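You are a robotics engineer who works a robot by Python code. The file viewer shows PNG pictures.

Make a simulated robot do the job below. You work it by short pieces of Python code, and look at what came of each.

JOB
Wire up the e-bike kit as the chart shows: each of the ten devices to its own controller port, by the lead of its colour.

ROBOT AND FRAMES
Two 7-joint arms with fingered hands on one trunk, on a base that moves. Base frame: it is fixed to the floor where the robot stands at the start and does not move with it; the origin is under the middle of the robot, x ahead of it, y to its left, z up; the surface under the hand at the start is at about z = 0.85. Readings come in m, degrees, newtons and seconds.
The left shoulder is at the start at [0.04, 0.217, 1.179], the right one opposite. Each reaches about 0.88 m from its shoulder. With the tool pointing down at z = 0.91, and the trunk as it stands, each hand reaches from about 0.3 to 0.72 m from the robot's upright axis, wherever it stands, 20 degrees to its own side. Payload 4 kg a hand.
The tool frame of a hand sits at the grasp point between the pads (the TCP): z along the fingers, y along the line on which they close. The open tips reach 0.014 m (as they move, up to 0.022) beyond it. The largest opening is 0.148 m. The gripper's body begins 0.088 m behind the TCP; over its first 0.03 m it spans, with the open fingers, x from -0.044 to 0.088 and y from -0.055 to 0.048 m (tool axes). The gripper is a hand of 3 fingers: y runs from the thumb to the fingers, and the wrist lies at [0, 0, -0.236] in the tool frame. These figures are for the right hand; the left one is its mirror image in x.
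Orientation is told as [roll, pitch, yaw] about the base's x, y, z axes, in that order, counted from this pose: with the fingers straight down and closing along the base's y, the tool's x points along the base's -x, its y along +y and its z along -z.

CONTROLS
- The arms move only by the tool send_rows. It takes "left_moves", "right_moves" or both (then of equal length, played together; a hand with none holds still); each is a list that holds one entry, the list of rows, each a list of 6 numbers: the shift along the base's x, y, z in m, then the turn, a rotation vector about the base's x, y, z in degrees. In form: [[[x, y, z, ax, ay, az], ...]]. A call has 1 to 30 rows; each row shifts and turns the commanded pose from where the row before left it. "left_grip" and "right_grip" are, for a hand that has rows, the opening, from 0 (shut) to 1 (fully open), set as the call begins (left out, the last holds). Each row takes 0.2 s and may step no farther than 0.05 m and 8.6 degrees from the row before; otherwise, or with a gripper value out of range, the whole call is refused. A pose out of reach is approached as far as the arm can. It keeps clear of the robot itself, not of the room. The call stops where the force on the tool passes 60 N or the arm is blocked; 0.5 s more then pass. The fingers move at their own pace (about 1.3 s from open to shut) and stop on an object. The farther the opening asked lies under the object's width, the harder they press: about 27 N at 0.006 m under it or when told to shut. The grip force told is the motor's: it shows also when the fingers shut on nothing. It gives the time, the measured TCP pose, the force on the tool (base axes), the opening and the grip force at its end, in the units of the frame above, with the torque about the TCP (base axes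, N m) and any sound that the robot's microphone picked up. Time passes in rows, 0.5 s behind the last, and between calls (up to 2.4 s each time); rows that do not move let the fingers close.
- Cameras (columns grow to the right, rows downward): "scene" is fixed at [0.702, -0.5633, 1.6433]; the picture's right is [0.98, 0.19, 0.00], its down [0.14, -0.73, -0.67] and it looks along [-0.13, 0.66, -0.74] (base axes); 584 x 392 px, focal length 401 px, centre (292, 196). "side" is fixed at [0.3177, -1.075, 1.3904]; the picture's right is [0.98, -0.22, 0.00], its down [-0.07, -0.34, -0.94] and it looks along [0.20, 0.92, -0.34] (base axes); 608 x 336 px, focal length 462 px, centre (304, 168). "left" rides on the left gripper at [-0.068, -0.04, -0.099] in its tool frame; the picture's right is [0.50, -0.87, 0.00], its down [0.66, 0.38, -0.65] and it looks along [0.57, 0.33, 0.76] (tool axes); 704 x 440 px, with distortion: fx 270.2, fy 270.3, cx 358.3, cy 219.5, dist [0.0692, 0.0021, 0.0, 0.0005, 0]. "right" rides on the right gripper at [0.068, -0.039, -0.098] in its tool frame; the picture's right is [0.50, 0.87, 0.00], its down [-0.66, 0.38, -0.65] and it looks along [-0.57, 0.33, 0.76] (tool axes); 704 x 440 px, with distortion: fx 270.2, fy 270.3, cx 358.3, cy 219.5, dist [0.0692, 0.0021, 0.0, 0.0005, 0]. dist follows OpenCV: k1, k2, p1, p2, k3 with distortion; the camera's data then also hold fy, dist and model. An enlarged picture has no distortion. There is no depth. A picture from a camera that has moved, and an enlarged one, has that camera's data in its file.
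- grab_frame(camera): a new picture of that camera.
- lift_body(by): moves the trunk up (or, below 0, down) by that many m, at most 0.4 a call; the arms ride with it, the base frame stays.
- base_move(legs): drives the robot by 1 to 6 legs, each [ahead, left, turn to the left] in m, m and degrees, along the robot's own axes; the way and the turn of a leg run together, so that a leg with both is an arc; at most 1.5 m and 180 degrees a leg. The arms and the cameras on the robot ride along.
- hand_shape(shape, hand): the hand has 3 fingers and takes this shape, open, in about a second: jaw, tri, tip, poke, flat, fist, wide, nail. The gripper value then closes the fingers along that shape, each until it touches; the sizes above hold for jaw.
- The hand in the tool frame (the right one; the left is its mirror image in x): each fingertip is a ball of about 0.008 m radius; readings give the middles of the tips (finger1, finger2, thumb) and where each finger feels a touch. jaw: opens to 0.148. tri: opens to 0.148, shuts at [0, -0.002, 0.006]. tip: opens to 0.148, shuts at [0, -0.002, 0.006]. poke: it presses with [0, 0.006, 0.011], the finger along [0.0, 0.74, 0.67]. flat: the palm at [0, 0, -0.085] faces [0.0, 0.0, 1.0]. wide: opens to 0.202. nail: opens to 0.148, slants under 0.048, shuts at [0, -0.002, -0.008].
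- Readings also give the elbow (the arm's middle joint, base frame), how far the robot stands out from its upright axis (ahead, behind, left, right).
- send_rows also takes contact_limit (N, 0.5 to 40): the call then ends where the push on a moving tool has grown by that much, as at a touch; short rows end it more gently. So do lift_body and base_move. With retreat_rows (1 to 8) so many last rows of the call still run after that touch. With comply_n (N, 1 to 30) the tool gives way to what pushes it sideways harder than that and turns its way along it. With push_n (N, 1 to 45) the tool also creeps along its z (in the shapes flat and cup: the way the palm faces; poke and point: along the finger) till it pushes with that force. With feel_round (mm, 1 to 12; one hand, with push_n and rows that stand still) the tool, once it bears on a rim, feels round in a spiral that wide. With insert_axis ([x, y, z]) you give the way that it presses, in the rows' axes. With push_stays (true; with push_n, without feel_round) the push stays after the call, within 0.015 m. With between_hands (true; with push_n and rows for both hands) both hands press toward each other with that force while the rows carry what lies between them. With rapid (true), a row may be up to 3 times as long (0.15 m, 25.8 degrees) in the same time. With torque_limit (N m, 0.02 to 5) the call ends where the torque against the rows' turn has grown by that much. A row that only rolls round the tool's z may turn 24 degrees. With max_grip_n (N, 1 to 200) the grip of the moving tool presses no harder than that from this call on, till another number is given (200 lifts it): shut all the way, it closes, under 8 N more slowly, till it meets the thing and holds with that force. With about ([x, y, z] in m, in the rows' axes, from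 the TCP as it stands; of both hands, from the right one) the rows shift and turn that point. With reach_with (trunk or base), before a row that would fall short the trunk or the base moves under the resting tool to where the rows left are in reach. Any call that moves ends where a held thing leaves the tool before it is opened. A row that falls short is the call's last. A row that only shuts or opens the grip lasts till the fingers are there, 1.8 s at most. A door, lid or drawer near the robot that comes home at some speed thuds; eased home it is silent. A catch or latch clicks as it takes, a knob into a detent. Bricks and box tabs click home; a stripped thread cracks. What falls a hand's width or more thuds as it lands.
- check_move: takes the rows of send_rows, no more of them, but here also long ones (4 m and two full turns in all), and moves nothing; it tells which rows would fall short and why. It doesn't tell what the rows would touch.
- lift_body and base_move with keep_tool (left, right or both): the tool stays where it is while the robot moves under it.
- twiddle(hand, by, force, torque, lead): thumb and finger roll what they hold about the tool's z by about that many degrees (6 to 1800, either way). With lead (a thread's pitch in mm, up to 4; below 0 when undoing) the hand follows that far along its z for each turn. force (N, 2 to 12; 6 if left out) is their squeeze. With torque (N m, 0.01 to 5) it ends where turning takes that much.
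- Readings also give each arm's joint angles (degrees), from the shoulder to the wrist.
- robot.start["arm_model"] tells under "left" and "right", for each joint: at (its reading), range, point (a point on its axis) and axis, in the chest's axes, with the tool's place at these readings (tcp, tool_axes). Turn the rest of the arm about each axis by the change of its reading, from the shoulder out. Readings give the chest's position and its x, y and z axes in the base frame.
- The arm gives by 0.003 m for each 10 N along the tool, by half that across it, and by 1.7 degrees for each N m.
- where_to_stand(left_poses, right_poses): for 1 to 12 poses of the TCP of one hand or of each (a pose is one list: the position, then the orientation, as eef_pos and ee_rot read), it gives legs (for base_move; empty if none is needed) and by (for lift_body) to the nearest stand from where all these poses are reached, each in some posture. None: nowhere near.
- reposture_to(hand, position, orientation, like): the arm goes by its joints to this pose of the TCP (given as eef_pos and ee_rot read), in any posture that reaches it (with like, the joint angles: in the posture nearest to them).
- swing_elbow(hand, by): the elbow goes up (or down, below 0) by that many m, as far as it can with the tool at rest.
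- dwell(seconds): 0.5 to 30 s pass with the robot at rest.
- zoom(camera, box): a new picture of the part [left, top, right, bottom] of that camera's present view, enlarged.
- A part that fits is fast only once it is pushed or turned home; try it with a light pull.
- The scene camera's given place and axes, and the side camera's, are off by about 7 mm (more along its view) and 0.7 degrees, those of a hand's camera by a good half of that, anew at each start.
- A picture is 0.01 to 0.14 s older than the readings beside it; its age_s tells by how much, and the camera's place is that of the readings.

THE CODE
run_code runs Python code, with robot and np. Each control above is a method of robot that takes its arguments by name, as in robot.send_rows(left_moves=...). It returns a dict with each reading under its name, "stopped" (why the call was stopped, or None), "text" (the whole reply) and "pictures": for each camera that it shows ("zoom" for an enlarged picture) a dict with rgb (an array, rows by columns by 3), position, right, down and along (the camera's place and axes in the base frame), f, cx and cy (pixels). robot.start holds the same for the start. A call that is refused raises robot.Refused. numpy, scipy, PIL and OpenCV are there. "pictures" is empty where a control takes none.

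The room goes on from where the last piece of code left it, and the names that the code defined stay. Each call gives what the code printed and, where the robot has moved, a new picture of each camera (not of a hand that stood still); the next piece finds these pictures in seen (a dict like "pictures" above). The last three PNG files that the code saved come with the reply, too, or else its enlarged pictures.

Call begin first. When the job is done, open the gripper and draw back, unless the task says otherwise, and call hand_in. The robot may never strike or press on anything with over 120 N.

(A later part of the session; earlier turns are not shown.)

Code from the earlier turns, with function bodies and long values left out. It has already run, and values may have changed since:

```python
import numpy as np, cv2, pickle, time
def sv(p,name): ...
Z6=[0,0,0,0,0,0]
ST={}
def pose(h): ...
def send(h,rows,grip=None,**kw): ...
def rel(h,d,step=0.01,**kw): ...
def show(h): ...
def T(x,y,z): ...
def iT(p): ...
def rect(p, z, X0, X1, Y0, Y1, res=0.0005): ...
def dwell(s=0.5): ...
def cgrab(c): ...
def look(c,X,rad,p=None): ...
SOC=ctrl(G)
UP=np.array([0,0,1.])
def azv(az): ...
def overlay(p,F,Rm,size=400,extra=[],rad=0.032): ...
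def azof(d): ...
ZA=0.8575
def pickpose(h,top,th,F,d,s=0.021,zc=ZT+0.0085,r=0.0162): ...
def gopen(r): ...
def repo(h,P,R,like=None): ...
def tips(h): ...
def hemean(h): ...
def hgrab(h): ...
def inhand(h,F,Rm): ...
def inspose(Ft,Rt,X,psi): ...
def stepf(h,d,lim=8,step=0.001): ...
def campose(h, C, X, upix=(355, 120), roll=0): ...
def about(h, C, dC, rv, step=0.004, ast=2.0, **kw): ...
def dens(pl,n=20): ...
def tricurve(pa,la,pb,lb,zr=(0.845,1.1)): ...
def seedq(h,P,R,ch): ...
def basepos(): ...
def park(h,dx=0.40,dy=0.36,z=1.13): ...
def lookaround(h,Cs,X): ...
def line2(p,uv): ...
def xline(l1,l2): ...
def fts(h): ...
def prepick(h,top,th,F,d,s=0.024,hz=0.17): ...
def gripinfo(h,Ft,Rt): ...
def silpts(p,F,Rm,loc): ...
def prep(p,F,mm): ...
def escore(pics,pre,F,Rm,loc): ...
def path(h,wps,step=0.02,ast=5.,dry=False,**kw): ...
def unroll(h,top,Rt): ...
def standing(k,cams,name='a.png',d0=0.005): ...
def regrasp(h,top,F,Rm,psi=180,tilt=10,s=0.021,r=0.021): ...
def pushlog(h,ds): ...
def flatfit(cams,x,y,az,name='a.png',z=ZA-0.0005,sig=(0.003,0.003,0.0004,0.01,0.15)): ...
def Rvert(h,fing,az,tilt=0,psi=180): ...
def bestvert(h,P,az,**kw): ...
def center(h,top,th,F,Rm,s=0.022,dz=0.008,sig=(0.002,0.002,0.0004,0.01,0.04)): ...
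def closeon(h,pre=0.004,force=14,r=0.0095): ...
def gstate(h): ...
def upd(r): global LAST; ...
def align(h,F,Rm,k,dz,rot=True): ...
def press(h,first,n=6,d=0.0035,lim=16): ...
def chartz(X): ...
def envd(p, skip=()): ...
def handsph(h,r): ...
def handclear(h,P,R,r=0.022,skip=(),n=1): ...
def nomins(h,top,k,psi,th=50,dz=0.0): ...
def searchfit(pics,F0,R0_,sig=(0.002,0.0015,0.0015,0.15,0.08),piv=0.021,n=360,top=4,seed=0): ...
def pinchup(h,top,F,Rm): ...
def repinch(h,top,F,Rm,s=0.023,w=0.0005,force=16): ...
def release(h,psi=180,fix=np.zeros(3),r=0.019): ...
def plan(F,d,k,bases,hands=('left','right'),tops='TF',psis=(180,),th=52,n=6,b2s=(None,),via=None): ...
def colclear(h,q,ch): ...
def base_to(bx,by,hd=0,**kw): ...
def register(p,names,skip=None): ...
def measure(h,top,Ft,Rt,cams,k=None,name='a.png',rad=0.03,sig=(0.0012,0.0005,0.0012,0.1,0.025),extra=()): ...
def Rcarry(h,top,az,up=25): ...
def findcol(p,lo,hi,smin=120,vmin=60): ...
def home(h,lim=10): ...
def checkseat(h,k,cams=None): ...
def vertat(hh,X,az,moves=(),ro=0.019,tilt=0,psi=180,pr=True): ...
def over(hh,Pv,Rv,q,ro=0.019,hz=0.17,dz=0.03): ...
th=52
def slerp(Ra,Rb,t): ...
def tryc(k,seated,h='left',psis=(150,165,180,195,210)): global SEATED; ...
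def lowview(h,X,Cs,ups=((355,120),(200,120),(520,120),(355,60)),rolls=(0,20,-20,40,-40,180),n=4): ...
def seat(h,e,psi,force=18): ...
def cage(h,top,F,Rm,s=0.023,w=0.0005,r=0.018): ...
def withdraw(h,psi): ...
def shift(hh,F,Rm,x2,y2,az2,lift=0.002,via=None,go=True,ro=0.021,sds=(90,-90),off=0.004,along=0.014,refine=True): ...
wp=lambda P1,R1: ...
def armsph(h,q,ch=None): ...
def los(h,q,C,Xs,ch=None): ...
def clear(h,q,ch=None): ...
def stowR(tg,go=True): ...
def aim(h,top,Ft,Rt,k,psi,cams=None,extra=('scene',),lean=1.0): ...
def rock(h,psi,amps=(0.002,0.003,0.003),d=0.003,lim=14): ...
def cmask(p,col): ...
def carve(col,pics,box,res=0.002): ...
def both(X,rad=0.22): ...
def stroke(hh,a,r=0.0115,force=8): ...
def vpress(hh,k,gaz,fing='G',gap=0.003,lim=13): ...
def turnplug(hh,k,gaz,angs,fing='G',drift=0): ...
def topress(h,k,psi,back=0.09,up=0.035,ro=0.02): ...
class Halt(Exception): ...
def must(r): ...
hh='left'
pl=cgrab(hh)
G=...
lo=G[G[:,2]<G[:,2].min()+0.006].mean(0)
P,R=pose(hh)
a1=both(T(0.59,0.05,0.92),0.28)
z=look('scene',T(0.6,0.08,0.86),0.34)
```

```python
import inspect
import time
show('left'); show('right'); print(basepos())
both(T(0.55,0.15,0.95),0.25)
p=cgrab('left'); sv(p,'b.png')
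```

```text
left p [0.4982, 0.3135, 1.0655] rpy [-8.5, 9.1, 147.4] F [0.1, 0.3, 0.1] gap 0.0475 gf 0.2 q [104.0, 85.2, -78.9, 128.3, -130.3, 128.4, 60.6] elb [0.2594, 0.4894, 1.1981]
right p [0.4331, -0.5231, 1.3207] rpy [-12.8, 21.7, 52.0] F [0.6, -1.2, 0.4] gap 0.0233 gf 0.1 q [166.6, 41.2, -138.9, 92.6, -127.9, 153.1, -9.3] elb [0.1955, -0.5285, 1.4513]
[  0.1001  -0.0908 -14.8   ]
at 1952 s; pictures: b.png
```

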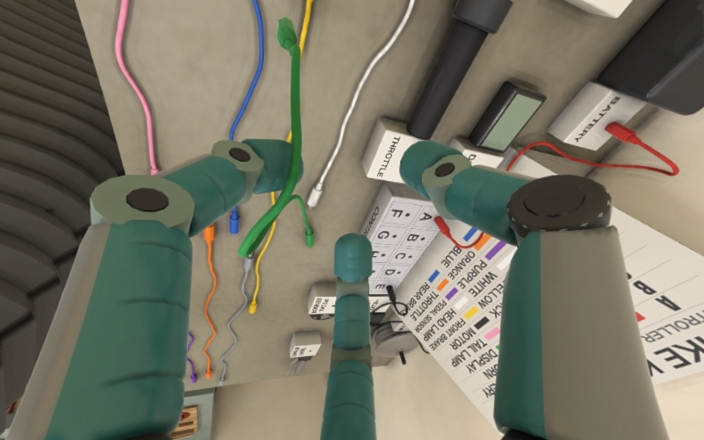

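```python
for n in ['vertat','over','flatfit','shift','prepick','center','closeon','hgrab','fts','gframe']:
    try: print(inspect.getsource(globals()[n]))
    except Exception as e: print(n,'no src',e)
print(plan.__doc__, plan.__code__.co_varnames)
sv(both(T(0.55,0.15,0.95),0.25),'a.png')
sv(cgrab('scene'),'b.png')
```

```text
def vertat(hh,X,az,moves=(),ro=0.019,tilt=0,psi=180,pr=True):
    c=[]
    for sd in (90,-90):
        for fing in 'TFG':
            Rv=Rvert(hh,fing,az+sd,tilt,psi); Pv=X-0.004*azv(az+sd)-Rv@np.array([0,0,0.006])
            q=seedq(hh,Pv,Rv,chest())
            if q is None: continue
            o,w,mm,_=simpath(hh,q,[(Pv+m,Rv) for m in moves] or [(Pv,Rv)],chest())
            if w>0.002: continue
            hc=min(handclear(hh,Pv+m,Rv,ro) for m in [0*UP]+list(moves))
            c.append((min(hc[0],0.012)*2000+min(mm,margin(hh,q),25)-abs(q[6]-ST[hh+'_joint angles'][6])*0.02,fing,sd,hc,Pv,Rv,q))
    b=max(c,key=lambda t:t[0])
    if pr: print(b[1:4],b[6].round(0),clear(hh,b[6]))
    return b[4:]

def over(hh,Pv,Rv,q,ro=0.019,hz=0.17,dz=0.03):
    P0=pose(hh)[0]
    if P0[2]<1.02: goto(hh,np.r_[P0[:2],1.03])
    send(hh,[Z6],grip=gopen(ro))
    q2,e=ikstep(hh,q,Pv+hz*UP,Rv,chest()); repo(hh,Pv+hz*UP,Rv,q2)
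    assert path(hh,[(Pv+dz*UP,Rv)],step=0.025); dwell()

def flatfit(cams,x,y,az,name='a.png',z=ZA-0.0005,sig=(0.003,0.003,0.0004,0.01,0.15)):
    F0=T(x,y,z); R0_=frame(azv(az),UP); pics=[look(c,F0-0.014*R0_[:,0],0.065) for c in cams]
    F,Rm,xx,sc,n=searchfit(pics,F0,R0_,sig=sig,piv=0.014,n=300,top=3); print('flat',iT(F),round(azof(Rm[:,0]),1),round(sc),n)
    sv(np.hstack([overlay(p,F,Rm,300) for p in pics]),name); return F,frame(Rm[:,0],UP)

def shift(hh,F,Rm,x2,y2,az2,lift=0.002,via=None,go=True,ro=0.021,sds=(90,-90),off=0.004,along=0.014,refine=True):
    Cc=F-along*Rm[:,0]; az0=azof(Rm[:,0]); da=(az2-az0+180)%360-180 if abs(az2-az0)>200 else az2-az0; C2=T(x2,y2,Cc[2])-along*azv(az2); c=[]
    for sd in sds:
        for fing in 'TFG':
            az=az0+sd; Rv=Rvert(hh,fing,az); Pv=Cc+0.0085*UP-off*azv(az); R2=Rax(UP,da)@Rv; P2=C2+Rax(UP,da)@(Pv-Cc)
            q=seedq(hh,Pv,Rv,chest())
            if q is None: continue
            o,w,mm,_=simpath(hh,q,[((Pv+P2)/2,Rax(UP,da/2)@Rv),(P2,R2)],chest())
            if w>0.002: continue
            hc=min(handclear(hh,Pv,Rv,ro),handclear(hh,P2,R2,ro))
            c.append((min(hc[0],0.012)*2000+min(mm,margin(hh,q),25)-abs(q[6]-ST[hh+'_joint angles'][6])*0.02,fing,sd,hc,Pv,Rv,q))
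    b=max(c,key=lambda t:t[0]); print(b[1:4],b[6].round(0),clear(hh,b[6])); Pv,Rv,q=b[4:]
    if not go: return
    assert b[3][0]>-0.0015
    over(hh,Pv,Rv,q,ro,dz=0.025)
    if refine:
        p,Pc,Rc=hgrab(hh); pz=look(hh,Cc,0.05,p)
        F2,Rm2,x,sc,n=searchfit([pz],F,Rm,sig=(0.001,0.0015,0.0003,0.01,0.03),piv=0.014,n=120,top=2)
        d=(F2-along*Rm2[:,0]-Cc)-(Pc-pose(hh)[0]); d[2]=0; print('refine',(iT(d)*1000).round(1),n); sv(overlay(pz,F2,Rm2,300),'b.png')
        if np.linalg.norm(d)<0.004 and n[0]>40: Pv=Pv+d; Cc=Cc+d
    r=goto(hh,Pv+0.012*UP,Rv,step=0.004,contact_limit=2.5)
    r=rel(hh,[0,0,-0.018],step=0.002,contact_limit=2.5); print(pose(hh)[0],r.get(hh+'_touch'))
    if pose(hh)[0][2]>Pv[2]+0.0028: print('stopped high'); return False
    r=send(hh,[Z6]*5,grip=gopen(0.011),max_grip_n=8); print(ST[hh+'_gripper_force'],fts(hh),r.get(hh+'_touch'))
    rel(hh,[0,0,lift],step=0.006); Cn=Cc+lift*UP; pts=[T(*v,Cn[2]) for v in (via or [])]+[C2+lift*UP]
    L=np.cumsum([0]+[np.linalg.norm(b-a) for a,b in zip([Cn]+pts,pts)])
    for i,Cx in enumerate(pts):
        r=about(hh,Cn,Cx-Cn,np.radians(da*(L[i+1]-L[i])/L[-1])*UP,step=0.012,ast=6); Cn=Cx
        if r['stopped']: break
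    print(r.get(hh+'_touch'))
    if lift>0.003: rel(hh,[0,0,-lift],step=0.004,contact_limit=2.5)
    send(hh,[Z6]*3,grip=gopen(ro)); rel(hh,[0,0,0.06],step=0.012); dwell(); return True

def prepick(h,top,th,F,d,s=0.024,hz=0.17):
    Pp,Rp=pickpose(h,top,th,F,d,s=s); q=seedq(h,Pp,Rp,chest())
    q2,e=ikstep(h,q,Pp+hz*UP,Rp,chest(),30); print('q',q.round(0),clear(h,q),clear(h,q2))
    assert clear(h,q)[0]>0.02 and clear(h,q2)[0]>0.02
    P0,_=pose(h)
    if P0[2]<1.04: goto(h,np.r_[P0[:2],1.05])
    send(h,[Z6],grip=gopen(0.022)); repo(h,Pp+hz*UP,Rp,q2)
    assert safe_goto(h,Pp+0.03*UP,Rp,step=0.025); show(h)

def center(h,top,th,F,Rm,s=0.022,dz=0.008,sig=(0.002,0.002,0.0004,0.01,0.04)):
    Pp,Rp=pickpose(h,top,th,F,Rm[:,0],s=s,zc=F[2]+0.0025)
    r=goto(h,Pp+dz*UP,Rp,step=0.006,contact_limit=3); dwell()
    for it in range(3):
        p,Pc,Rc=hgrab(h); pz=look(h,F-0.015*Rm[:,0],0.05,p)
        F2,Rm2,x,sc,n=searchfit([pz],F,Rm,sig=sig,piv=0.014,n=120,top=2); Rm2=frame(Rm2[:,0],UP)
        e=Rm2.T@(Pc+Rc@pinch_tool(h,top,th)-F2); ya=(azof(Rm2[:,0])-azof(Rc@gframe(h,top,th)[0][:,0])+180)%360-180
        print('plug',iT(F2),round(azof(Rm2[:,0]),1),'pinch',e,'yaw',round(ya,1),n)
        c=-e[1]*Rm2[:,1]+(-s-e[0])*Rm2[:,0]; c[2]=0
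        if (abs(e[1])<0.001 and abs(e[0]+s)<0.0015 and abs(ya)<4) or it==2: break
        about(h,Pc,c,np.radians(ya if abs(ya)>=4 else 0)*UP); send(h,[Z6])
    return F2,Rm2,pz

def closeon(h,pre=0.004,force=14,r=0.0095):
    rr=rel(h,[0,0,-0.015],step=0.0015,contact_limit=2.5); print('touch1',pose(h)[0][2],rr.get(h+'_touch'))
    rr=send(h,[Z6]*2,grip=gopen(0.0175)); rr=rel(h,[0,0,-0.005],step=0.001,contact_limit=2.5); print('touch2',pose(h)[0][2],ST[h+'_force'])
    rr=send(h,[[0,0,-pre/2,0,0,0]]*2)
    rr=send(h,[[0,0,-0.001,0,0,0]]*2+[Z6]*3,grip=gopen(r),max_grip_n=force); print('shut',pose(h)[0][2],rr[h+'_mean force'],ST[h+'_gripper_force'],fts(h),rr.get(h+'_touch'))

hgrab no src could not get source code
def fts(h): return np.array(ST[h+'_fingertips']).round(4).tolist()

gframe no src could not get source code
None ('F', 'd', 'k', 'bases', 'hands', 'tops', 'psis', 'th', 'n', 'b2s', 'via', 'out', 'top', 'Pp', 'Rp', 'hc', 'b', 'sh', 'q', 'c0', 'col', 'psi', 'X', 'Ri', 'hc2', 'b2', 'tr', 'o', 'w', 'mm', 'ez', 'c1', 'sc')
at 1952 s; pictures: a.png, b.png
```

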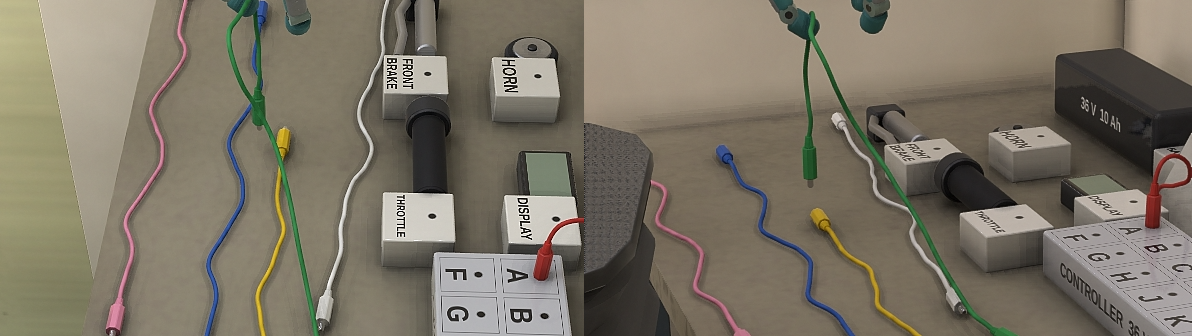

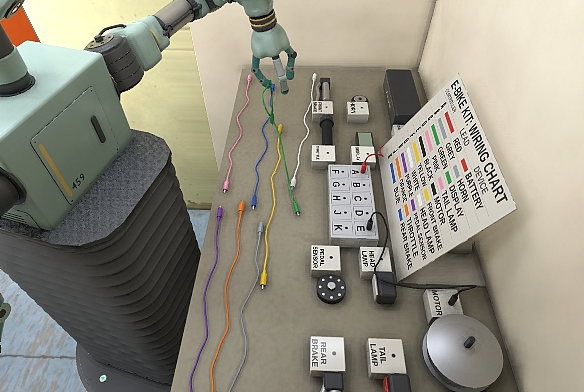

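```python
ps=cgrab('scene'); pd=cgrab('side'); pl=cgrab('left')
zs=look('scene',T(0.54,0.17,0.93),0.25); zd=look('side',T(0.54,0.17,0.95),0.25)
g=carve('green',[zs,zd],[(0.45,0.65),(-0.1,0.35),(0.85,1.12)],0.002)
for z in np.arange(0.85,1.12,0.02):
    s=g[(g[:,2]>=z)&(g[:,2]<z+0.02)]
    for nm,ss in (('lo',s[s[:,1]<0.22]),('hi',s[s[:,1]>=0.22])):
        if len(ss): print(round(z,2),nm,len(ss),ss.mean(0).round(3),ss.min(0).round(3),ss.max(0).round(3))
print(iT(pose('left')[0]),[iT(np.array(t)).round(3) for t in ST['left_fingertips']])
im=rect(ps,ZA,0.36,0.85,-0.3,0.64,0.001)
sv(im,'a.png')
```

```text
0.85 lo 58 [0.577 0.025 0.864] [0.574 0.012 0.86 ] [0.582 0.042 0.868]
0.87 lo 101 [0.571 0.047 0.879] [0.566 0.024 0.87 ] [0.574 0.066 0.888]
0.89 lo 88 [0.563 0.072 0.899] [0.56  0.058 0.89 ] [0.568 0.084 0.908]
0.89 hi 33 [0.515 0.275 0.907] [0.512 0.266 0.904] [0.516 0.284 0.908]
0.91 lo 98 [0.557 0.092 0.919] [0.554 0.074 0.91 ] [0.562 0.112 0.928]
0.91 hi 672 [0.513 0.262 0.92 ] [0.508 0.236 0.91 ] [0.518 0.286 0.928]
0.93 lo 99 [0.55  0.117 0.938] [0.546 0.096 0.93 ] [0.554 0.138 0.948]
0.93 hi 623 [0.512 0.254 0.937] [0.506 0.23  0.93 ] [0.518 0.28  0.948]
0.95 lo 86 [0.541 0.143 0.959] [0.536 0.126 0.95 ] [0.546 0.162 0.968]
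0.95 hi 181 [0.512 0.25  0.957] [0.506 0.226 0.95 ] [0.516 0.268 0.968]
0.97 lo 92 [0.526 0.171 0.98 ] [0.502 0.15  0.97 ] [0.536 0.218 0.988]
0.97 hi 119 [0.513 0.252 0.979] [0.504 0.22  0.97 ] [0.516 0.274 0.988]
0.99 lo 315 [0.518 0.179 0.999] [0.5  0.15 0.99] [0.526 0.218 1.008]
0.99 hi 44 [0.514 0.264 0.999] [0.502 0.22  0.99 ] [0.516 0.272 1.008]
1.01 lo 159 [0.511 0.193 1.018] [0.496 0.162 1.01 ] [0.522 0.218 1.028]
1.01 hi 62 [0.516 0.246 1.022] [0.514 0.22  1.01 ] [0.52  0.266 1.028]
1.03 lo 110 [0.502 0.18  1.039] [0.496 0.162 1.03 ] [0.508 0.206 1.048]
1.03 hi 52 [0.516 0.235 1.035] [0.514 0.22  1.03 ] [0.518 0.256 1.042]
1.05 lo 222 [0.503 0.198 1.059] [0.498 0.172 1.05 ] [0.51  0.218 1.068]
1.05 hi 86 [0.512 0.23  1.06 ] [0.506 0.22  1.05 ] [0.516 0.248 1.066]
[0.5419 0.2298 1.0655] [array([-0.025,  0.021,  0.006]), array([0.03 , 0.011, 0.006]), array([-0.005, -0.032,  0.006])]
at 1952 s; pictures: a.png
```

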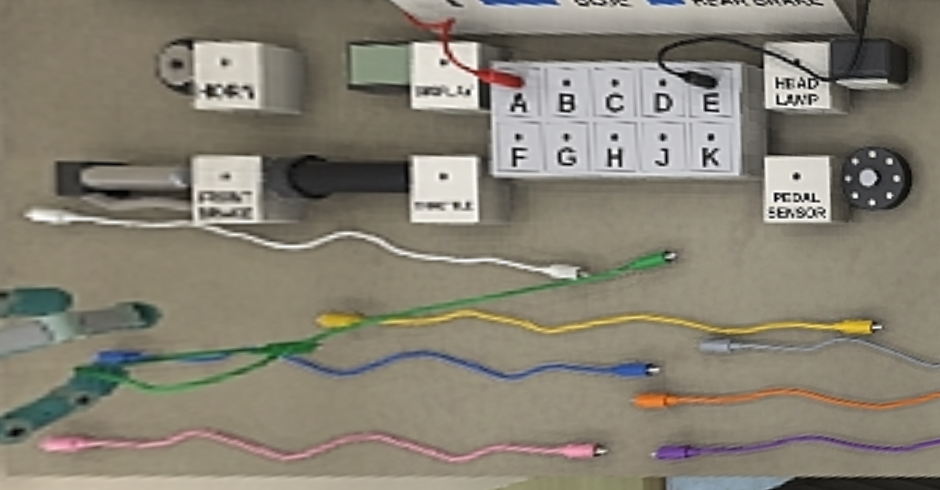

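```python
hh='left'
must(rel(hh,T(0.047,0.10,-0.04),step=0.008,contact_limit=3)); dwell(2.0)
zs=look('scene',T(0.55,0.2,0.92),0.28); zd=look('side',T(0.55,0.2,0.93),0.28)
g=carve('green',[zs,zd],[(0.45,0.65),(-0.1,0.45),(0.85,1.12)],0.002)
for z in np.arange(0.85,1.06,0.02):
    s=g[(g[:,2]>=z)&(g[:,2]<z+0.02)]
    for nm,ss in (('lo',s[s[:,1]<0.31]),('hi',s[s[:,1]>=0.31])):
        if len(ss): print(round(z,2),nm,len(ss),ss.mean(0).round(3))
sv(np.hstack([zs['rgb'][28:364],zd['rgb']]),'a.png')
```

```text
0.85 lo 752 [0.582 0.036 0.861]
0.85 hi 48 [0.563 0.379 0.867]
0.87 lo 218 [0.574 0.078 0.876]
0.87 hi 792 [0.561 0.361 0.88 ]
0.89 lo 146 [0.573 0.133 0.898]
0.89 hi 835 [0.559 0.351 0.898]
0.91 lo 125 [0.572 0.176 0.919]
0.91 hi 246 [0.558 0.344 0.917]
0.93 lo 148 [0.568 0.228 0.94 ]
0.93 hi 138 [0.559 0.348 0.938]
0.95 lo 418 [0.562 0.267 0.96 ]
0.95 hi 71 [0.561 0.362 0.957]
0.97 lo 185 [0.554 0.282 0.977]
0.97 hi 134 [0.564 0.334 0.98 ]
0.99 lo 116 [0.546 0.274 0.999]
0.99 hi 72 [0.563 0.338 0.994]
1.01 lo 204 [0.546 0.289 1.02 ]
1.01 hi 176 [0.556 0.325 1.02 ]
1.03 lo 17 [0.546 0.282 1.031]
at 1960 s; pictures: scene, left, side, a.png
```

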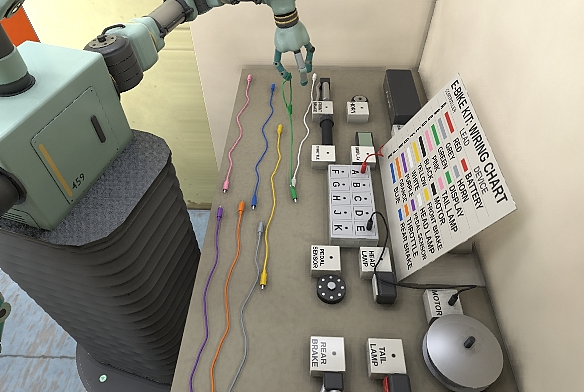

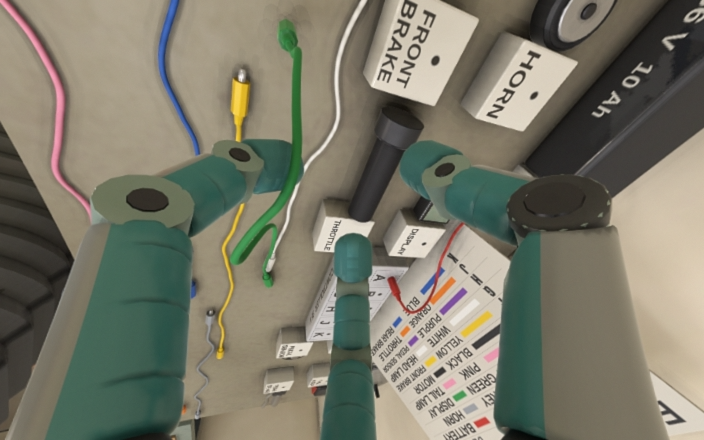

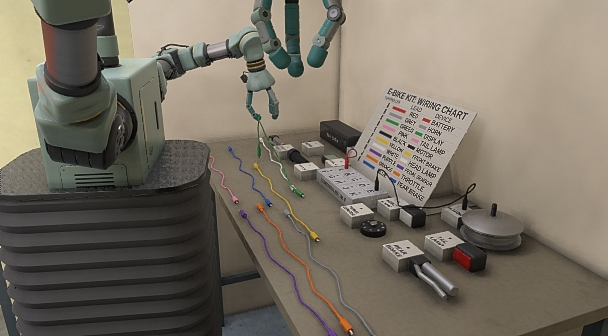

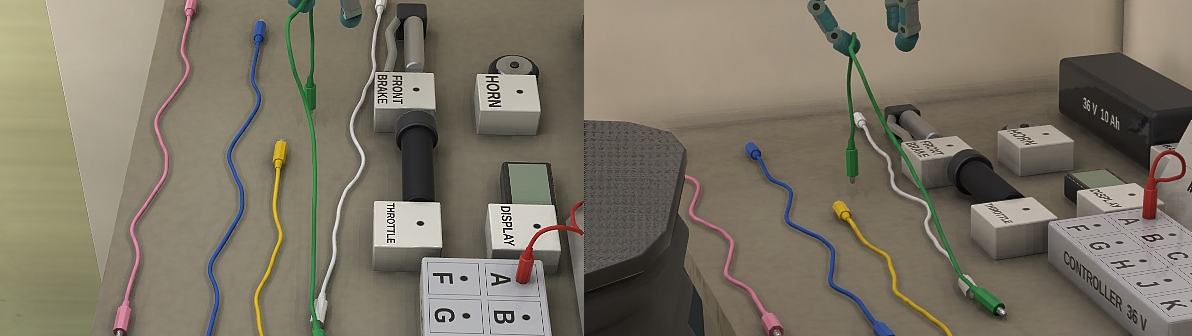

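```python
P,R=pose(hh)
must(path(hh,[(P+T(0,0,-0.014),R),(P+T(0,-0.03,-0.028),R),(P+T(-0.003,-0.06,-0.06),R),(P+T(-0.006,-0.09,-0.10),R)],step=0.006,contact_limit=3)); dwell(2.0)
print(iT(pose(hh)[0]))
sv(both(T(0.55,0.2,0.90),0.28),'a.png')
```

```text
sim [  86.   85.  -90.  123. -132.   95.   74.] 0.0001 21 (0.091, 'wall')
[0.5829 0.2404 0.9258]
at 1970 s; pictures: scene, left, side, a.png
```

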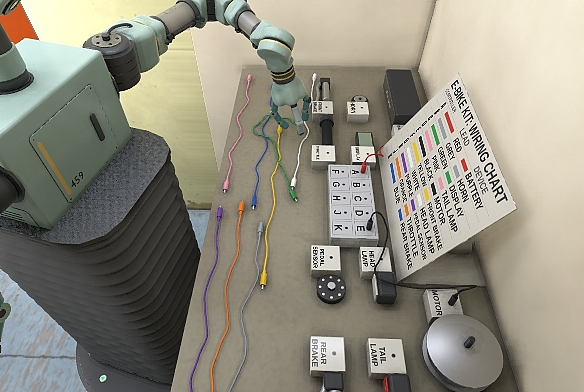

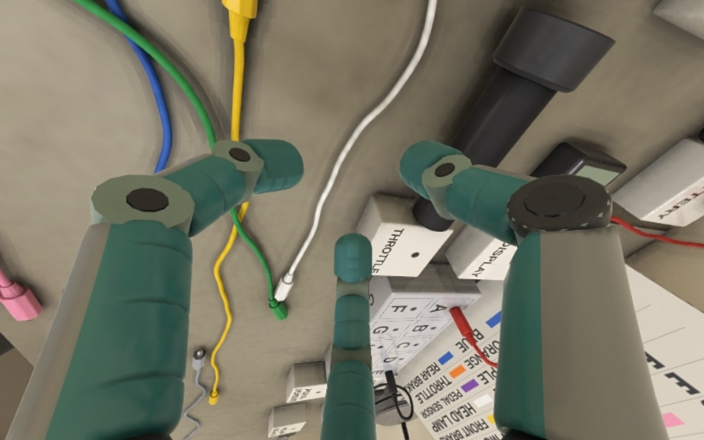

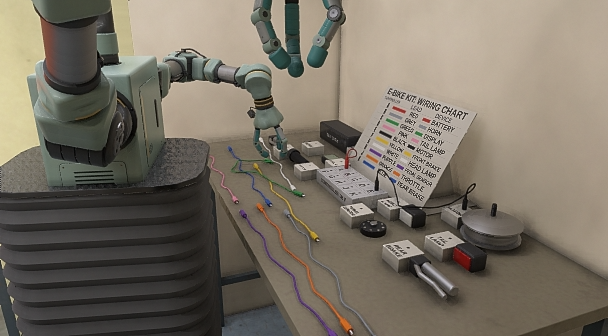

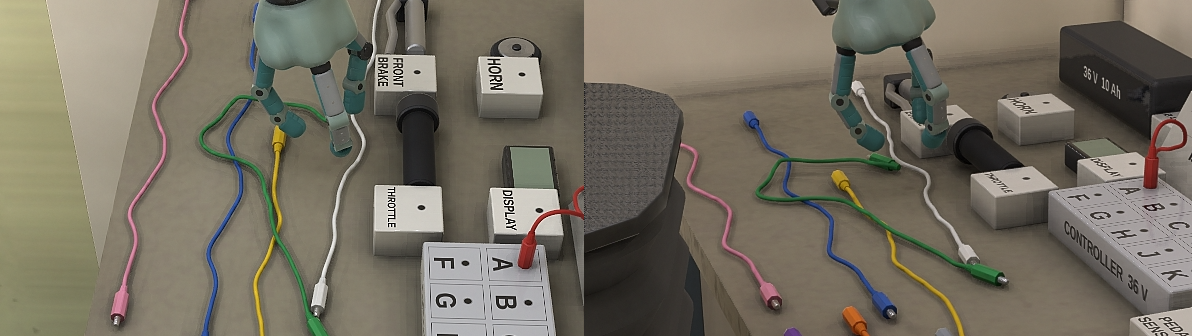

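```python
must(rel(hh,T(-0.02,0.0,0.13),step=0.015,contact_limit=3)); dwell()
zs=look('scene',T(0.55,0.2,0.86),0.3)
pl=cgrab('left')
sv(np.vstack([rect(zs,ZA,0.36,0.72,-0.15,0.64,0.001),rect(pl,ZA,0.36,0.72,-0.15,0.64,0.001)]),'a.png')
```

```text
at 1976 s; pictures: scene, left, side, a.png
```

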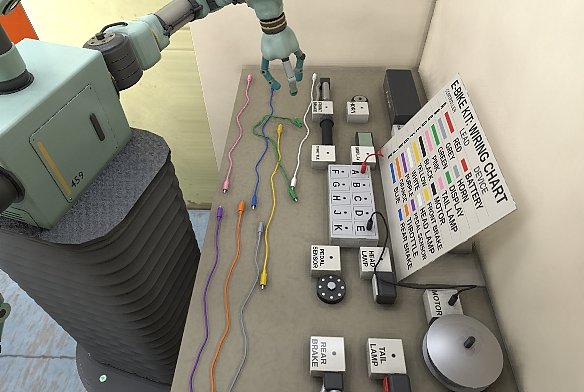

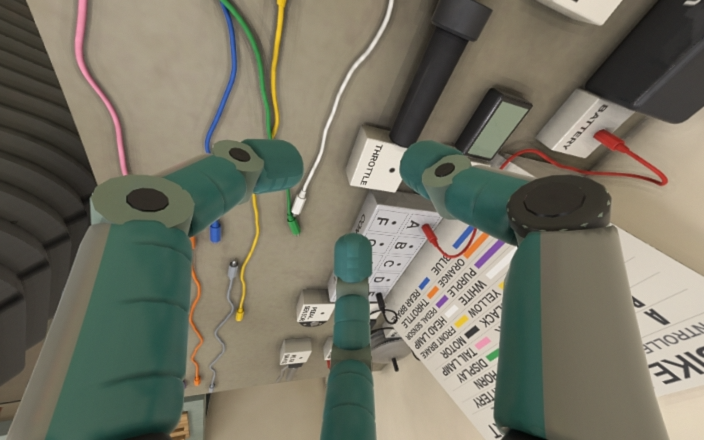

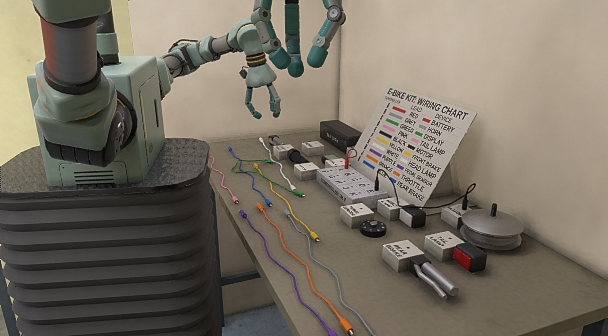

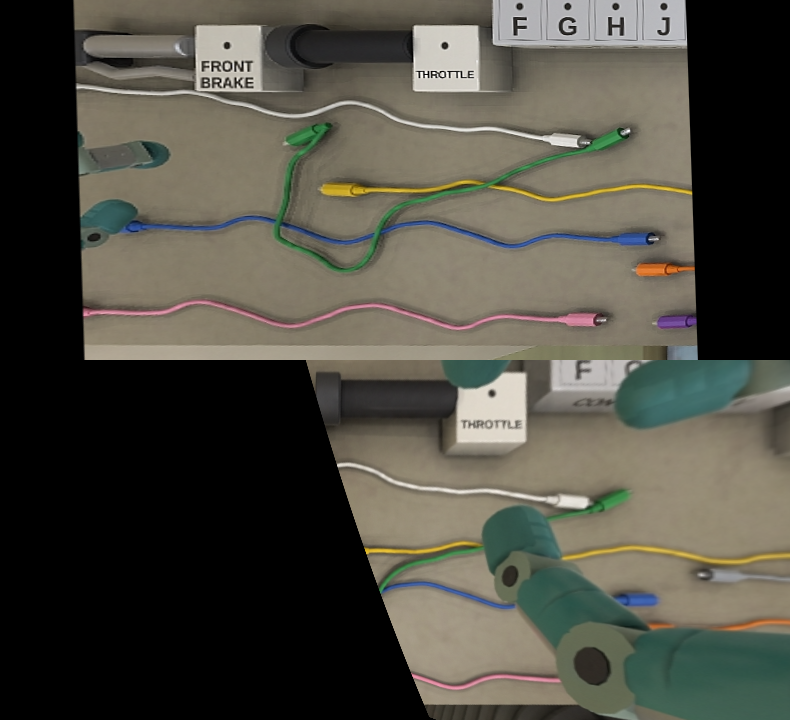

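```python
sv(both(T(0.575,0.335,0.86),0.06),'a.png')
```

```text
at 1976 s; pictures: a.png
```

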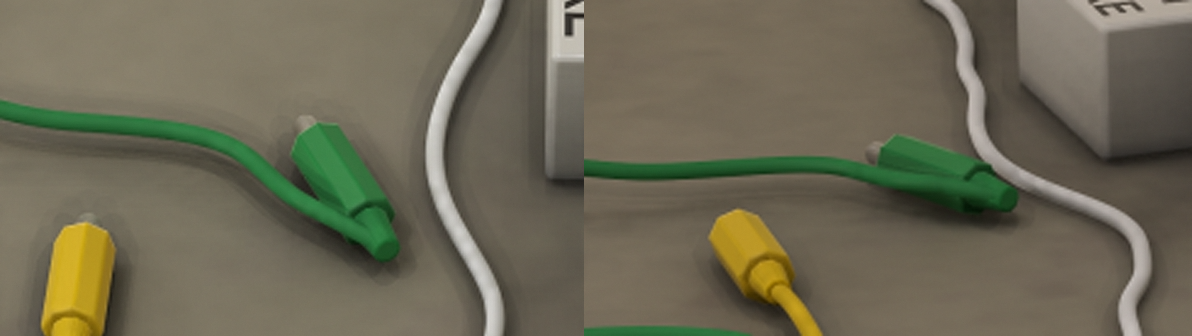

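```python
F,Rm=flatfit(['left','scene','side'],0.587,0.018,-68)
shift('left',F,Rm,0.60,-0.085,-88,go=False)
for b in [(0.1,-0.091,-15)]:
    print(plan(T(0.60,-0.085,ZA),azv(-88),'C',[b],hands=('left',),tops='T',psis=(165,180,195)))
    for y in (0.22,0.3,0.38):
        print(y,plan(T(0.57,y,ZA),azv(90),'DISP',[b,(0.1,-0.08,0)],hands=('right',),tops='T',psis=(180,195,210),n=3))
```

```text
flat [0.5877 0.0164 0.8576] -64.5 229 [80, 107, 101]
('T', 90, (0.0198, 'Tk2', 'ctrl')) [  78.   50.  -89.  114. -133.  103.   73.] (0.16, 'cableA')
13 left T (0.1, -0.091, -15) None 165 [ 53.  59. -71. 107. -89.  45. -56.] [  91.   48. -107.  107. -151.   69. -124.] 13 (0.07, 'THR') 0.212 (0.132, 'cableA') (0.0189, 'f2k2', 'ctrl') (0.0424, 'f1k2', 'plugA')
13 left T (0.1, -0.091, -15) None 195 [ 53.  59. -71. 107. -89.  45. -56.] [ 100.   33. -121.  102. -151.   86.  -94.] 13 (0.07, 'THR') 0.212 (0.132, 'cableE') (0.0189, 'f2k2', 'ctrl') (0.0424, 'f2k2', 'plugE')
10 left T (0.1, -0.091, -15) None 180 [ 53.  59. -71. 107. -89.  45. -56.] [  97.   41. -115.  106. -154.   79. -107.] 10 (0.07, 'THR') 0.212 (0.15, 'cableA') (0.0189, 'f2k2', 'ctrl') (0.0451, 'f1l2', 'plugA')
[(13.0, 'left', 'T', (0.1, -0.091, -15), None, 165, array([ 53.,  59., -71., 107., -89.,  45., -56.]), array([  91.,   48., -107.,  107., -151.,   69., -124.]), 13, (0.07, 'THR'), 0.212, (0.132, 'cableA'), (0.0189, 'f2k2', 'ctrl'), (0.0424, 'f1k2', 'plugA')), (13.0, 'left', 'T', (0.1, -0.091, -15), None, 195, array([ 53.,  59., -71., 107., -89.,  45., -56.]), array([ 100.,   33., -121.,  102., -151.,   86.,  -94.]), 13, (0.07, 'THR'), 0.212, (0.132, 'cableE'), (0.0189, 'f2k2', 'ctrl'), (0.0424, 'f2k2', 'plugE')), (10.0, 'left', 'T', (0.1, -0.091, -15), None, 180, array([ 53.,  59., -71., 107., -89.,  45., -56.]), array([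  97.,   41., -115.,  106., -154.,   79., -107.]), 10, (0.07, 'THR'), 0.212, (0.15, 'cableA'), (0.0189, 'f2k2', 'ctrl'), (0.0451, 'f1l2', 'plugA'))]
0.22 []
0.3 []
0.38 []
at 1976 s; pictures: a.png
```

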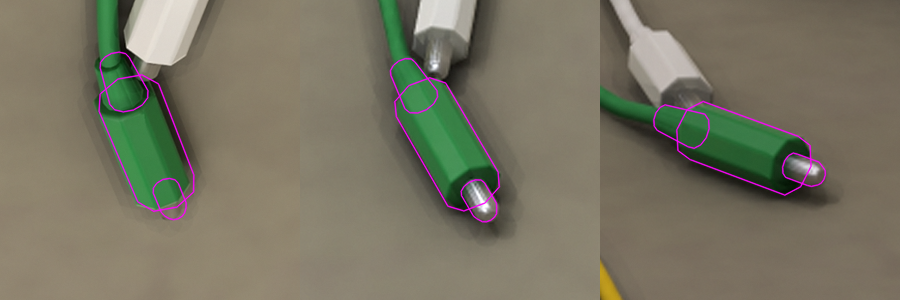

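```python
import io,contextlib
def qplan(*a,**k):
    with contextlib.redirect_stdout(io.StringIO()): o=plan(*a,**k)
    for t in o[:k.get('n',3)]: print('  ',round(t[0]),t[1],t[3],t[4],'psi',t[5],t[6].astype(int).tolist(),t[7].astype(int).tolist(),'m',t[8],t[9],t[11],t[12],t[13])
    return o
bases=[(0.1,by,hd) for by in (-0.08,0.0,0.08) for hd in (0,15,30)]
for y,az in ((0.15,90),(0.22,90),(0.22,60),(0.3,60)):
    print(y,az); qplan(T(0.57,y,ZA),azv(az),'DISP',bases,hands=('right',),tops='T',psis=(180,200),n=3)
```

```text
0.15 90
   25 right (0.1, -0.08, 30) None psi 200 [57, 45, -77, 112, -132, 43, -4] [97, 16, -121, 76, -135, 64, -110] m 25 (0.073, 'REAR') (0.105, 'cableA') (0.0244, 'f1k1', 'THR') (0.0213, 'Tk2', 'THR')
   25 right (0.1, 0.0, 15) None psi 200 [59, 38, -77, 107, -115, 45, -26] [95, 8, -118, 74, -133, 59, -117] m 28 (0.073, 'table') (0.104, 'cableA') (0.0244, 'f1k1', 'THR') (0.0213, 'Tk2', 'THR')
   24 right (0.1, 0.08, 15) None psi 180 [56, 50, -75, 111, -105, 44, -38] [98, 12, -121, 81, -140, 73, -101] m 24 (0.085, 'table') (0.124, 'cableA') (0.0244, 'f1k1', 'THR') (0.0188, 'Tk2', 'THR')
0.22 90
   17 right (0.1, 0.0, 15) None psi 200 [61, 28, -79, 100, -120, 46, -21] [96, 8, -120, 74, -132, 58, -116] m 27 (0.067, 'table') (0.101, 'cableA') (-0.0, 'f1k2', 'THR') (0.0213, 'Tk2', 'THR')
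   16 right (0.1, -0.08, 30) None psi 200 [60, 34, -78, 103, -134, 45, -2] [98, 16, -123, 76, -134, 63, -109] m 24 (0.072, 'table') (0.103, 'cableA') (-0.0, 'f1k2', 'THR') (0.0213, 'Tk2', 'THR')
   16 right (0.1, 0.08, 15) None psi 180 [59, 40, -77, 107, -114, 45, -27] [99, 11, -123, 81, -138, 72, -100] m 24 (0.074, 'table') (0.126, 'cableA') (-0.0, 'f1k2', 'THR') (0.0188, 'Tk2', 'THR')
0.22 60
0.3 60
at 1976 s; pictures: none, as the robot has not moved
```

```python
ok=shift('left',F,Rm,0.60,-0.08,-88); print(ok)
F,Rm=flatfit(['left','scene','side'],0.60,-0.08,-88)
```

```text
('T', 90, (0.0198, 'Tk2', 'ctrl')) [  78.   50.  -89.  114. -133.  103.   73.] (0.16, 'cableA')
sim [  82.   50.  -90.  115. -130.  105.   72.] 0.0 28 (0.178, 'cableA')
refine [0.9 0.8 0. ] [112]
STOPPED: stopped in row 9 (left hand): the force on the tool changed by as much as was asked; the commanded pose now lies on the row's line, as far along as the tool got
[0.5654 0.1206 0.8653] [None, [0.0167, 0.0078, 0.015], [0.0046, -0.0228, 0.0149]]
8.1 [[-0.0066, 0.0075, 0.0033], [0.0091, 0.0069, 0.0032], [0.0005, -0.0161, 0.0046]] [[-0.0067, 0.0017, 0.0055], [0.0082, 0.0004, 0.0051], [0.0003, -0.01, 0.0071]]
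[[-0.0061, 0.0015, 0.006], [0.0075, 0.0028, 0.0052], [0.0004, -0.0107, 0.0073]]
True
flat [ 0.5981 -0.0814  0.8583] -83.4 266 [129, 103, 75]
at 1995 s; pictures: scene, left, side, b.png, a.png
```

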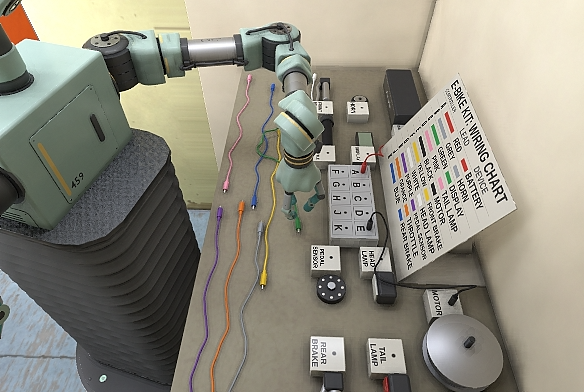

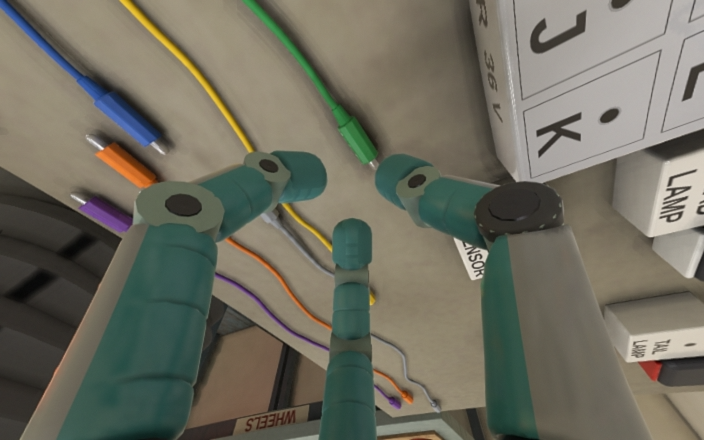

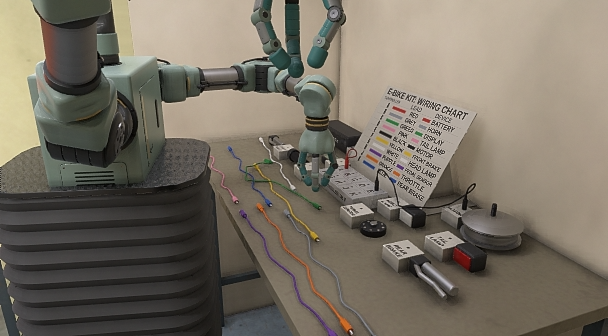

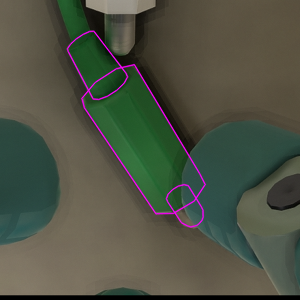

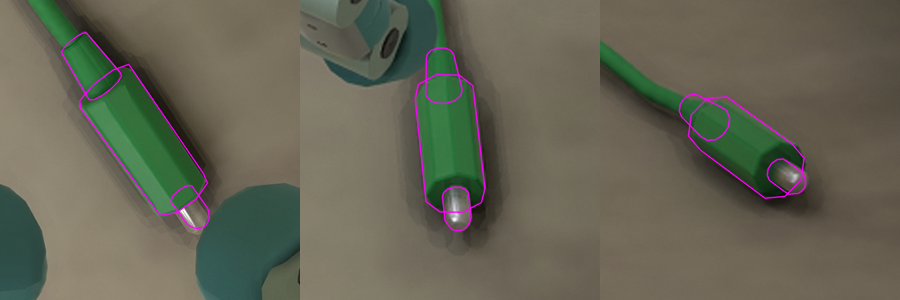

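```python
def topview(X0=0.36,X1=0.86,Y0=-0.66,Y1=0.64,res=0.0012,name='c.png'):
    ims=[]
    n=int(np.ceil((Y1-Y0)/0.45)); 
    base=None
    for yc in np.linspace(Y0,Y1,2*n+1)[1::2]:
        z=look('scene',T((X0+X1)/2,yc,0.86),0.36); im=rect(z,ZA,X0,X1,Y0,Y1,res)
        if base is None: base=im.copy()
        else:
            m=im.sum(2)>0; base[m]=im[m]
    z=rect(cgrab('scene'),ZA,X0,X1,Y0,Y1,res); m=cv2.dilate((base.sum(2)==0).astype(np.uint8),np.ones((3,3)))>0; base[m]=z[m]
    sv(base,name); return base
topview(Y0=-0.4)
sv(both(T(0.53,0.27,0.86),0.14),'a.png')
print(ST.keys())
print(LAST['text'])
```

```text
dict_keys(['stopped', 'text', 'time_s', 'left_eef_pos', 'left_ee_rot', 'left_force', 'left_torque', 'left_finger_gap', 'left_gripper_force', 'left_shape', 'left_fingertips', 'left_joint angles', 'left_elbow', 'right_eef_pos', 'right_ee_rot', 'right_force', 'right_torque', 'right_finger_gap', 'right_gripper_force', 'right_shape', 'right_fingertips', 'right_joint angles', 'right_elbow', 'trunk travel left (down, up)', 'robot x, y, heading', 'stands out', 'chest position', 'chest axes', "right joints allow a turn about the tool's z of", 'right hand out of reach, approached as far as the arm can', "left joints allow a turn about the tool's z of", 'left_mean force', 'right_mean force', 'right_touch', 'stopped in row 12 (right hand)', 'stopped in row 6 (right hand)', 'stopped in row 3 (right hand)', 'the right tool went since the first touch', 'left_touch', 'stopped in row 11 (left hand)', 'stopped in row 5 (left hand)', 'stopped in row 9 (left hand)', 'heard', 'stopped in row 16 (right hand)', 'stopped in row 8 (left hand)', 'stopped in row 9 (right hand)', 'stopped in row 6 (left hand)', 'stopped in row 7 (left hand)', 'stopped in row 2 (left hand)', 'stopped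 in row 8 (right hand)', 'stopped in row 4 (right hand)', 'stopped in row 19 (left hand)'])
time_s: 1995.4
left_eef_pos: [0.5984, 0.0309, 0.9268]
left_ee_rot: [0.1, -0.1, 101.5]
left_force: [1.0, -0.2, -0.2]
left_mean force: [0.16, -0.44, 0.22]
left_torque: [0.02, 0.0, 0.02]
left_finger_gap: 0.0261
left_gripper_force: 0.2
left_shape: jaw
left_fingertips: [[-0.0174, 0.0107, 0.006], [0.0191, 0.0115, 0.0064], [-0.0004, -0.0216, 0.0062]]
left_joint angles: [87.6, 35.8, -90.3, 106.5, -127.0, 108.0, 53.4]
left_elbow: [0.501, 0.2953, 1.1723]
right_eef_pos: [0.4325, -0.5239, 1.3209]
right_ee_rot: [-12.7, 21.6, 52.0]
right_force: [0.1, 0.9, 0.2]
right_mean force: [-0.61, 0.3, -0.14]
right_torque: [-0.01, -0.02, -0.02]
right_finger_gap: 0.0233
right_gripper_force: 0.1
right_shape: jaw
right_fingertips: [[0.0172, 0.0096, 0.0063], [-0.0172, 0.0101, 0.0064], [0.0, -0.0196, 0.0067]]
right_joint angles: [166.6, 41.9, -138.5, 93.8, -128.0, 153.0, -8.3]
right_elbow: [0.1916, -0.5295, 1.4552]
trunk travel left (down, up): [-0.355, 0.15]
robot x, y, heading: [0.1133, -0.0736, -5.6]
stands out: [0.542, 0.276, 0.467, 0.528]
chest position: [0.1119, -0.0756, 1.1823]
chest axes: [[0.9953, -0.0969, -0.0039], [0.0969, 0.9953, 0.0005], [0.0038, -0.0009, 1.0]]
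at 1995 s; pictures: c.png, a.png
```

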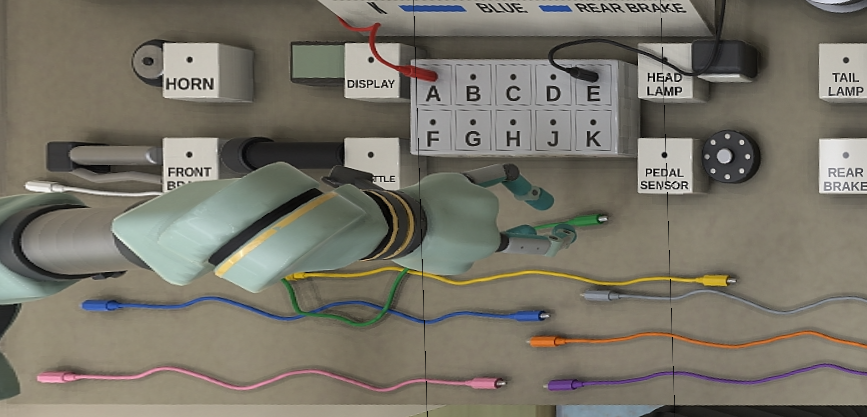

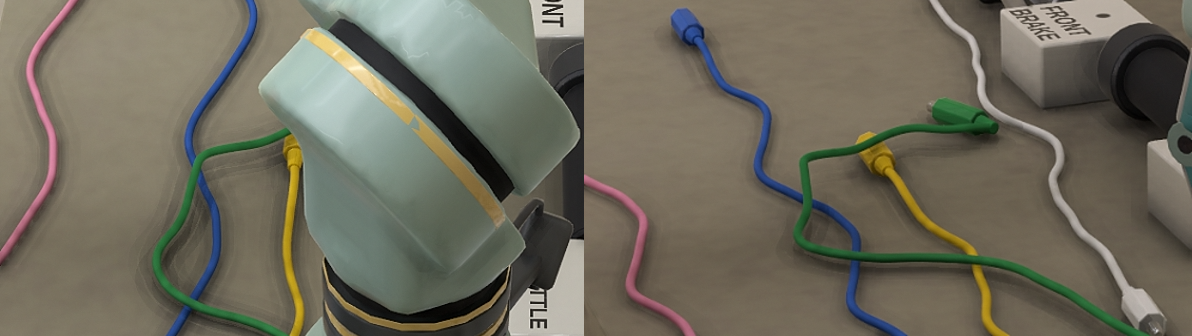

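```python
def wpchk(h,P,R,wps,skip=()):
    out=[]
    for P2,R2 in wps:
        out.append(min(handclear(h,P+(P2-P)*t,slerp(R,R2,t),0.012,skip=skip) for t in (0.33,0.66,1))); P,R=P2,R2
    return out
def firstwps(P,R,X,Ri):
    M=(P+X)/2; M[2]=max(X[2]+0.04,0.985)
    return [(P+0.05*UP,slerp(R,Ri,0.12)),(M,slerp(R,Ri,0.7)),(X+0.02*UP,Ri),(X,Ri)]
h='left';top='T';k='C';psi=180
prepick(h,top,th,F,Rm[:,0],s=0.022)
F,Rm,pz=center(h,top,th,F,Rm)
X,Ri=nomins(h,top,k,psi,52,dz=0.03); P,R=pose(h)
wps=firstwps(P+0.012*UP,R,X,Ri); print(wpchk(h,P,R,wps)); path(h,wps,dry=True)
sv(overlay(pz,F,Rm,400),'a.png')
```

```text
q [ 53.  60. -73. 110. -95.  40. -46.] (0.076, 'THR') (0.183, 'wall')
left p [0.5959, 0.0364, 0.8996] rpy [-51.7, 0.1, 16.0] F [-0.7, 0.1, 0.9] gap 0.0271 gf 0.1 q [54.7, 62.1, -69.5, 115.0, -97.8, 44.7, -41.2] elb [0.3643, 0.4289, 1.074]
plug [ 0.597  -0.0817  0.8583] -85.0 pinch [-0.0216  0.0004  0.011 ] yaw -1.8 [110]
[(0.031, 'f2k2', 'ctrl'), (0.063, 'f2tip', 'ctrl'), (0.0532, 'Tk1', 'ctrl'), (0.0332, 'Tk1', 'ctrl')]
sim [ 100.   41. -114.  106. -151.   80. -110.] 0.0002 13 (0.149, 'table')
at 2004 s; pictures: scene, left, side, a.png
```

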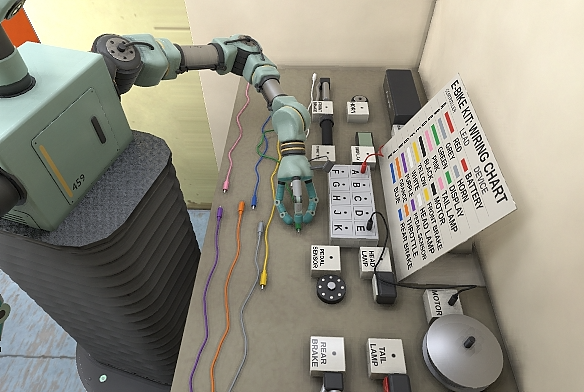

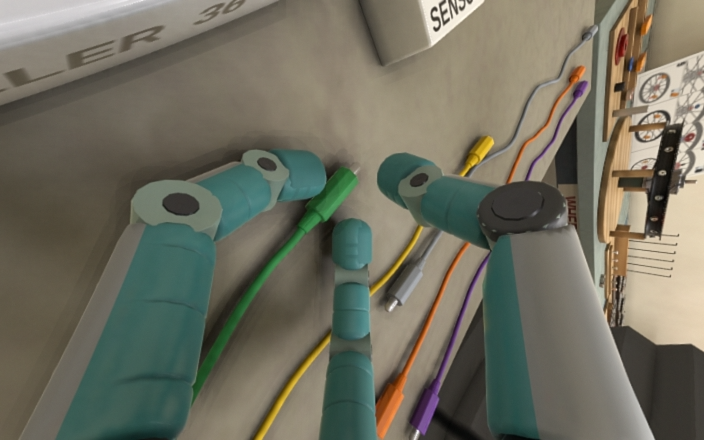

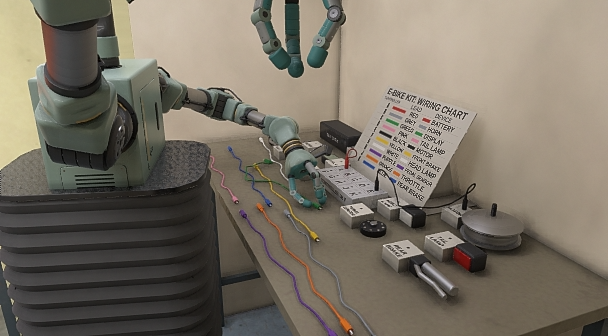

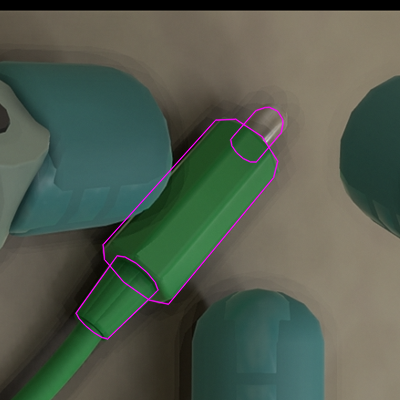

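```python
F1,Rm1,Ft,Rt=pinchup(h,top,F,Rm)
X,Ri=inspose(Ft,Rt,SOC[k]+0.03*UP,psi); P,R=pose(h)
must(path(h,firstwps(P,R,X,Ri),step=0.02,ast=7))
e,Ft,Rt=aim(h,top,Ft,Rt,k,psi); print('e',iT(e)*1000)
```

```text
STOPPED: stopped in row 8 (left hand): the force on the tool changed by as much as was asked; the commanded pose now lies on the row's line, as far along as the tool got
touch1 0.8712 [[-0.0219, 0.0179, 0.0112], [0.0222, 0.0181, 0.0108], None]
STOPPED: stopped in row 5 (left hand): the force on the tool changed by as much as was asked; the commanded pose now lies on the row's line, as far along as the tool got
touch2 0.8689 [0.4, -0.2, 0.4]
shut 0.8647 [0.29, 0.3, 3.22] 14.1 [[-0.0121, 0.0032, 0.0045], [0.0108, 0.0018, 0.0035], [-0.0001, -0.0078, 0.0029]] [[-0.0072, 0.0032, 0.0052], [0.0058, 0.0044, 0.005], [-0.0003, -0.0032, 0.0058]]
2012.7 gf 14.4 gap 0.0114 [[-0.0119, 0.0042, 0.0043], [0.0099, 0.0016, 0.0039], [-0.0005, -0.0053, 0.003]] [[-0.0059, 0.0047, 0.0044], [0.0049, 0.0034, 0.005], [-0.0001, -0.0011, 0.0066]]
2012.7 d [ 0.121 -0.992 -0.036] x [ 1.6  0.3 -1.1  2.5  0.7] score 32 [40] | theta 54 pinch [-21.3   0.7   2.9] | tip-hole None []
sim [ 100.   41. -113.  105. -147.   81. -114.] 0.0002 17 (0.146, 'table')
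2018.7 d [ 0.133 -0.037 -0.99 ] x [0.5 0.6 2.  7.5 2. ] score 51 [41, 29] | theta 62 pinch [-21.9  -0.8   4.1] | tip-hole [ 3.1 -3.3 20.2] [(4, [-0.4, 0.1, 0.7]), (2, [0.0, 0.1, 0.2])]
2019.9 d [ 0.026  0.004 -1.   ] x [-0.2  0.8  0.2  0.5  1.4] score 48 [29, 37] | theta 62 pinch [-22.1  -0.8   3.2] | tip-hole [-0.9 -0.1  7.7] [(2, [-0.5, -0.1, -0.6]), (3, [-0.0, 0.1, 0.5])]
2020.4 d [ 0.024  0.003 -1.   ] x [-0.2  0.8  0.1 -0.1  1.5] score 48 [30, 32] | theta 62 pinch [-22.   -0.8   3.1] | tip-hole [0.2 0.2 4.5] [(2, [0.6, -0.2, 0.2]), (3, [-0.1, 0.1, 0.4]), (1, [-0.0, 0.2, 0.2])]
e [-0.1953 -0.1523 -4.5058]
at 2020 s; pictures: scene, left, side, b.png, a.png
```

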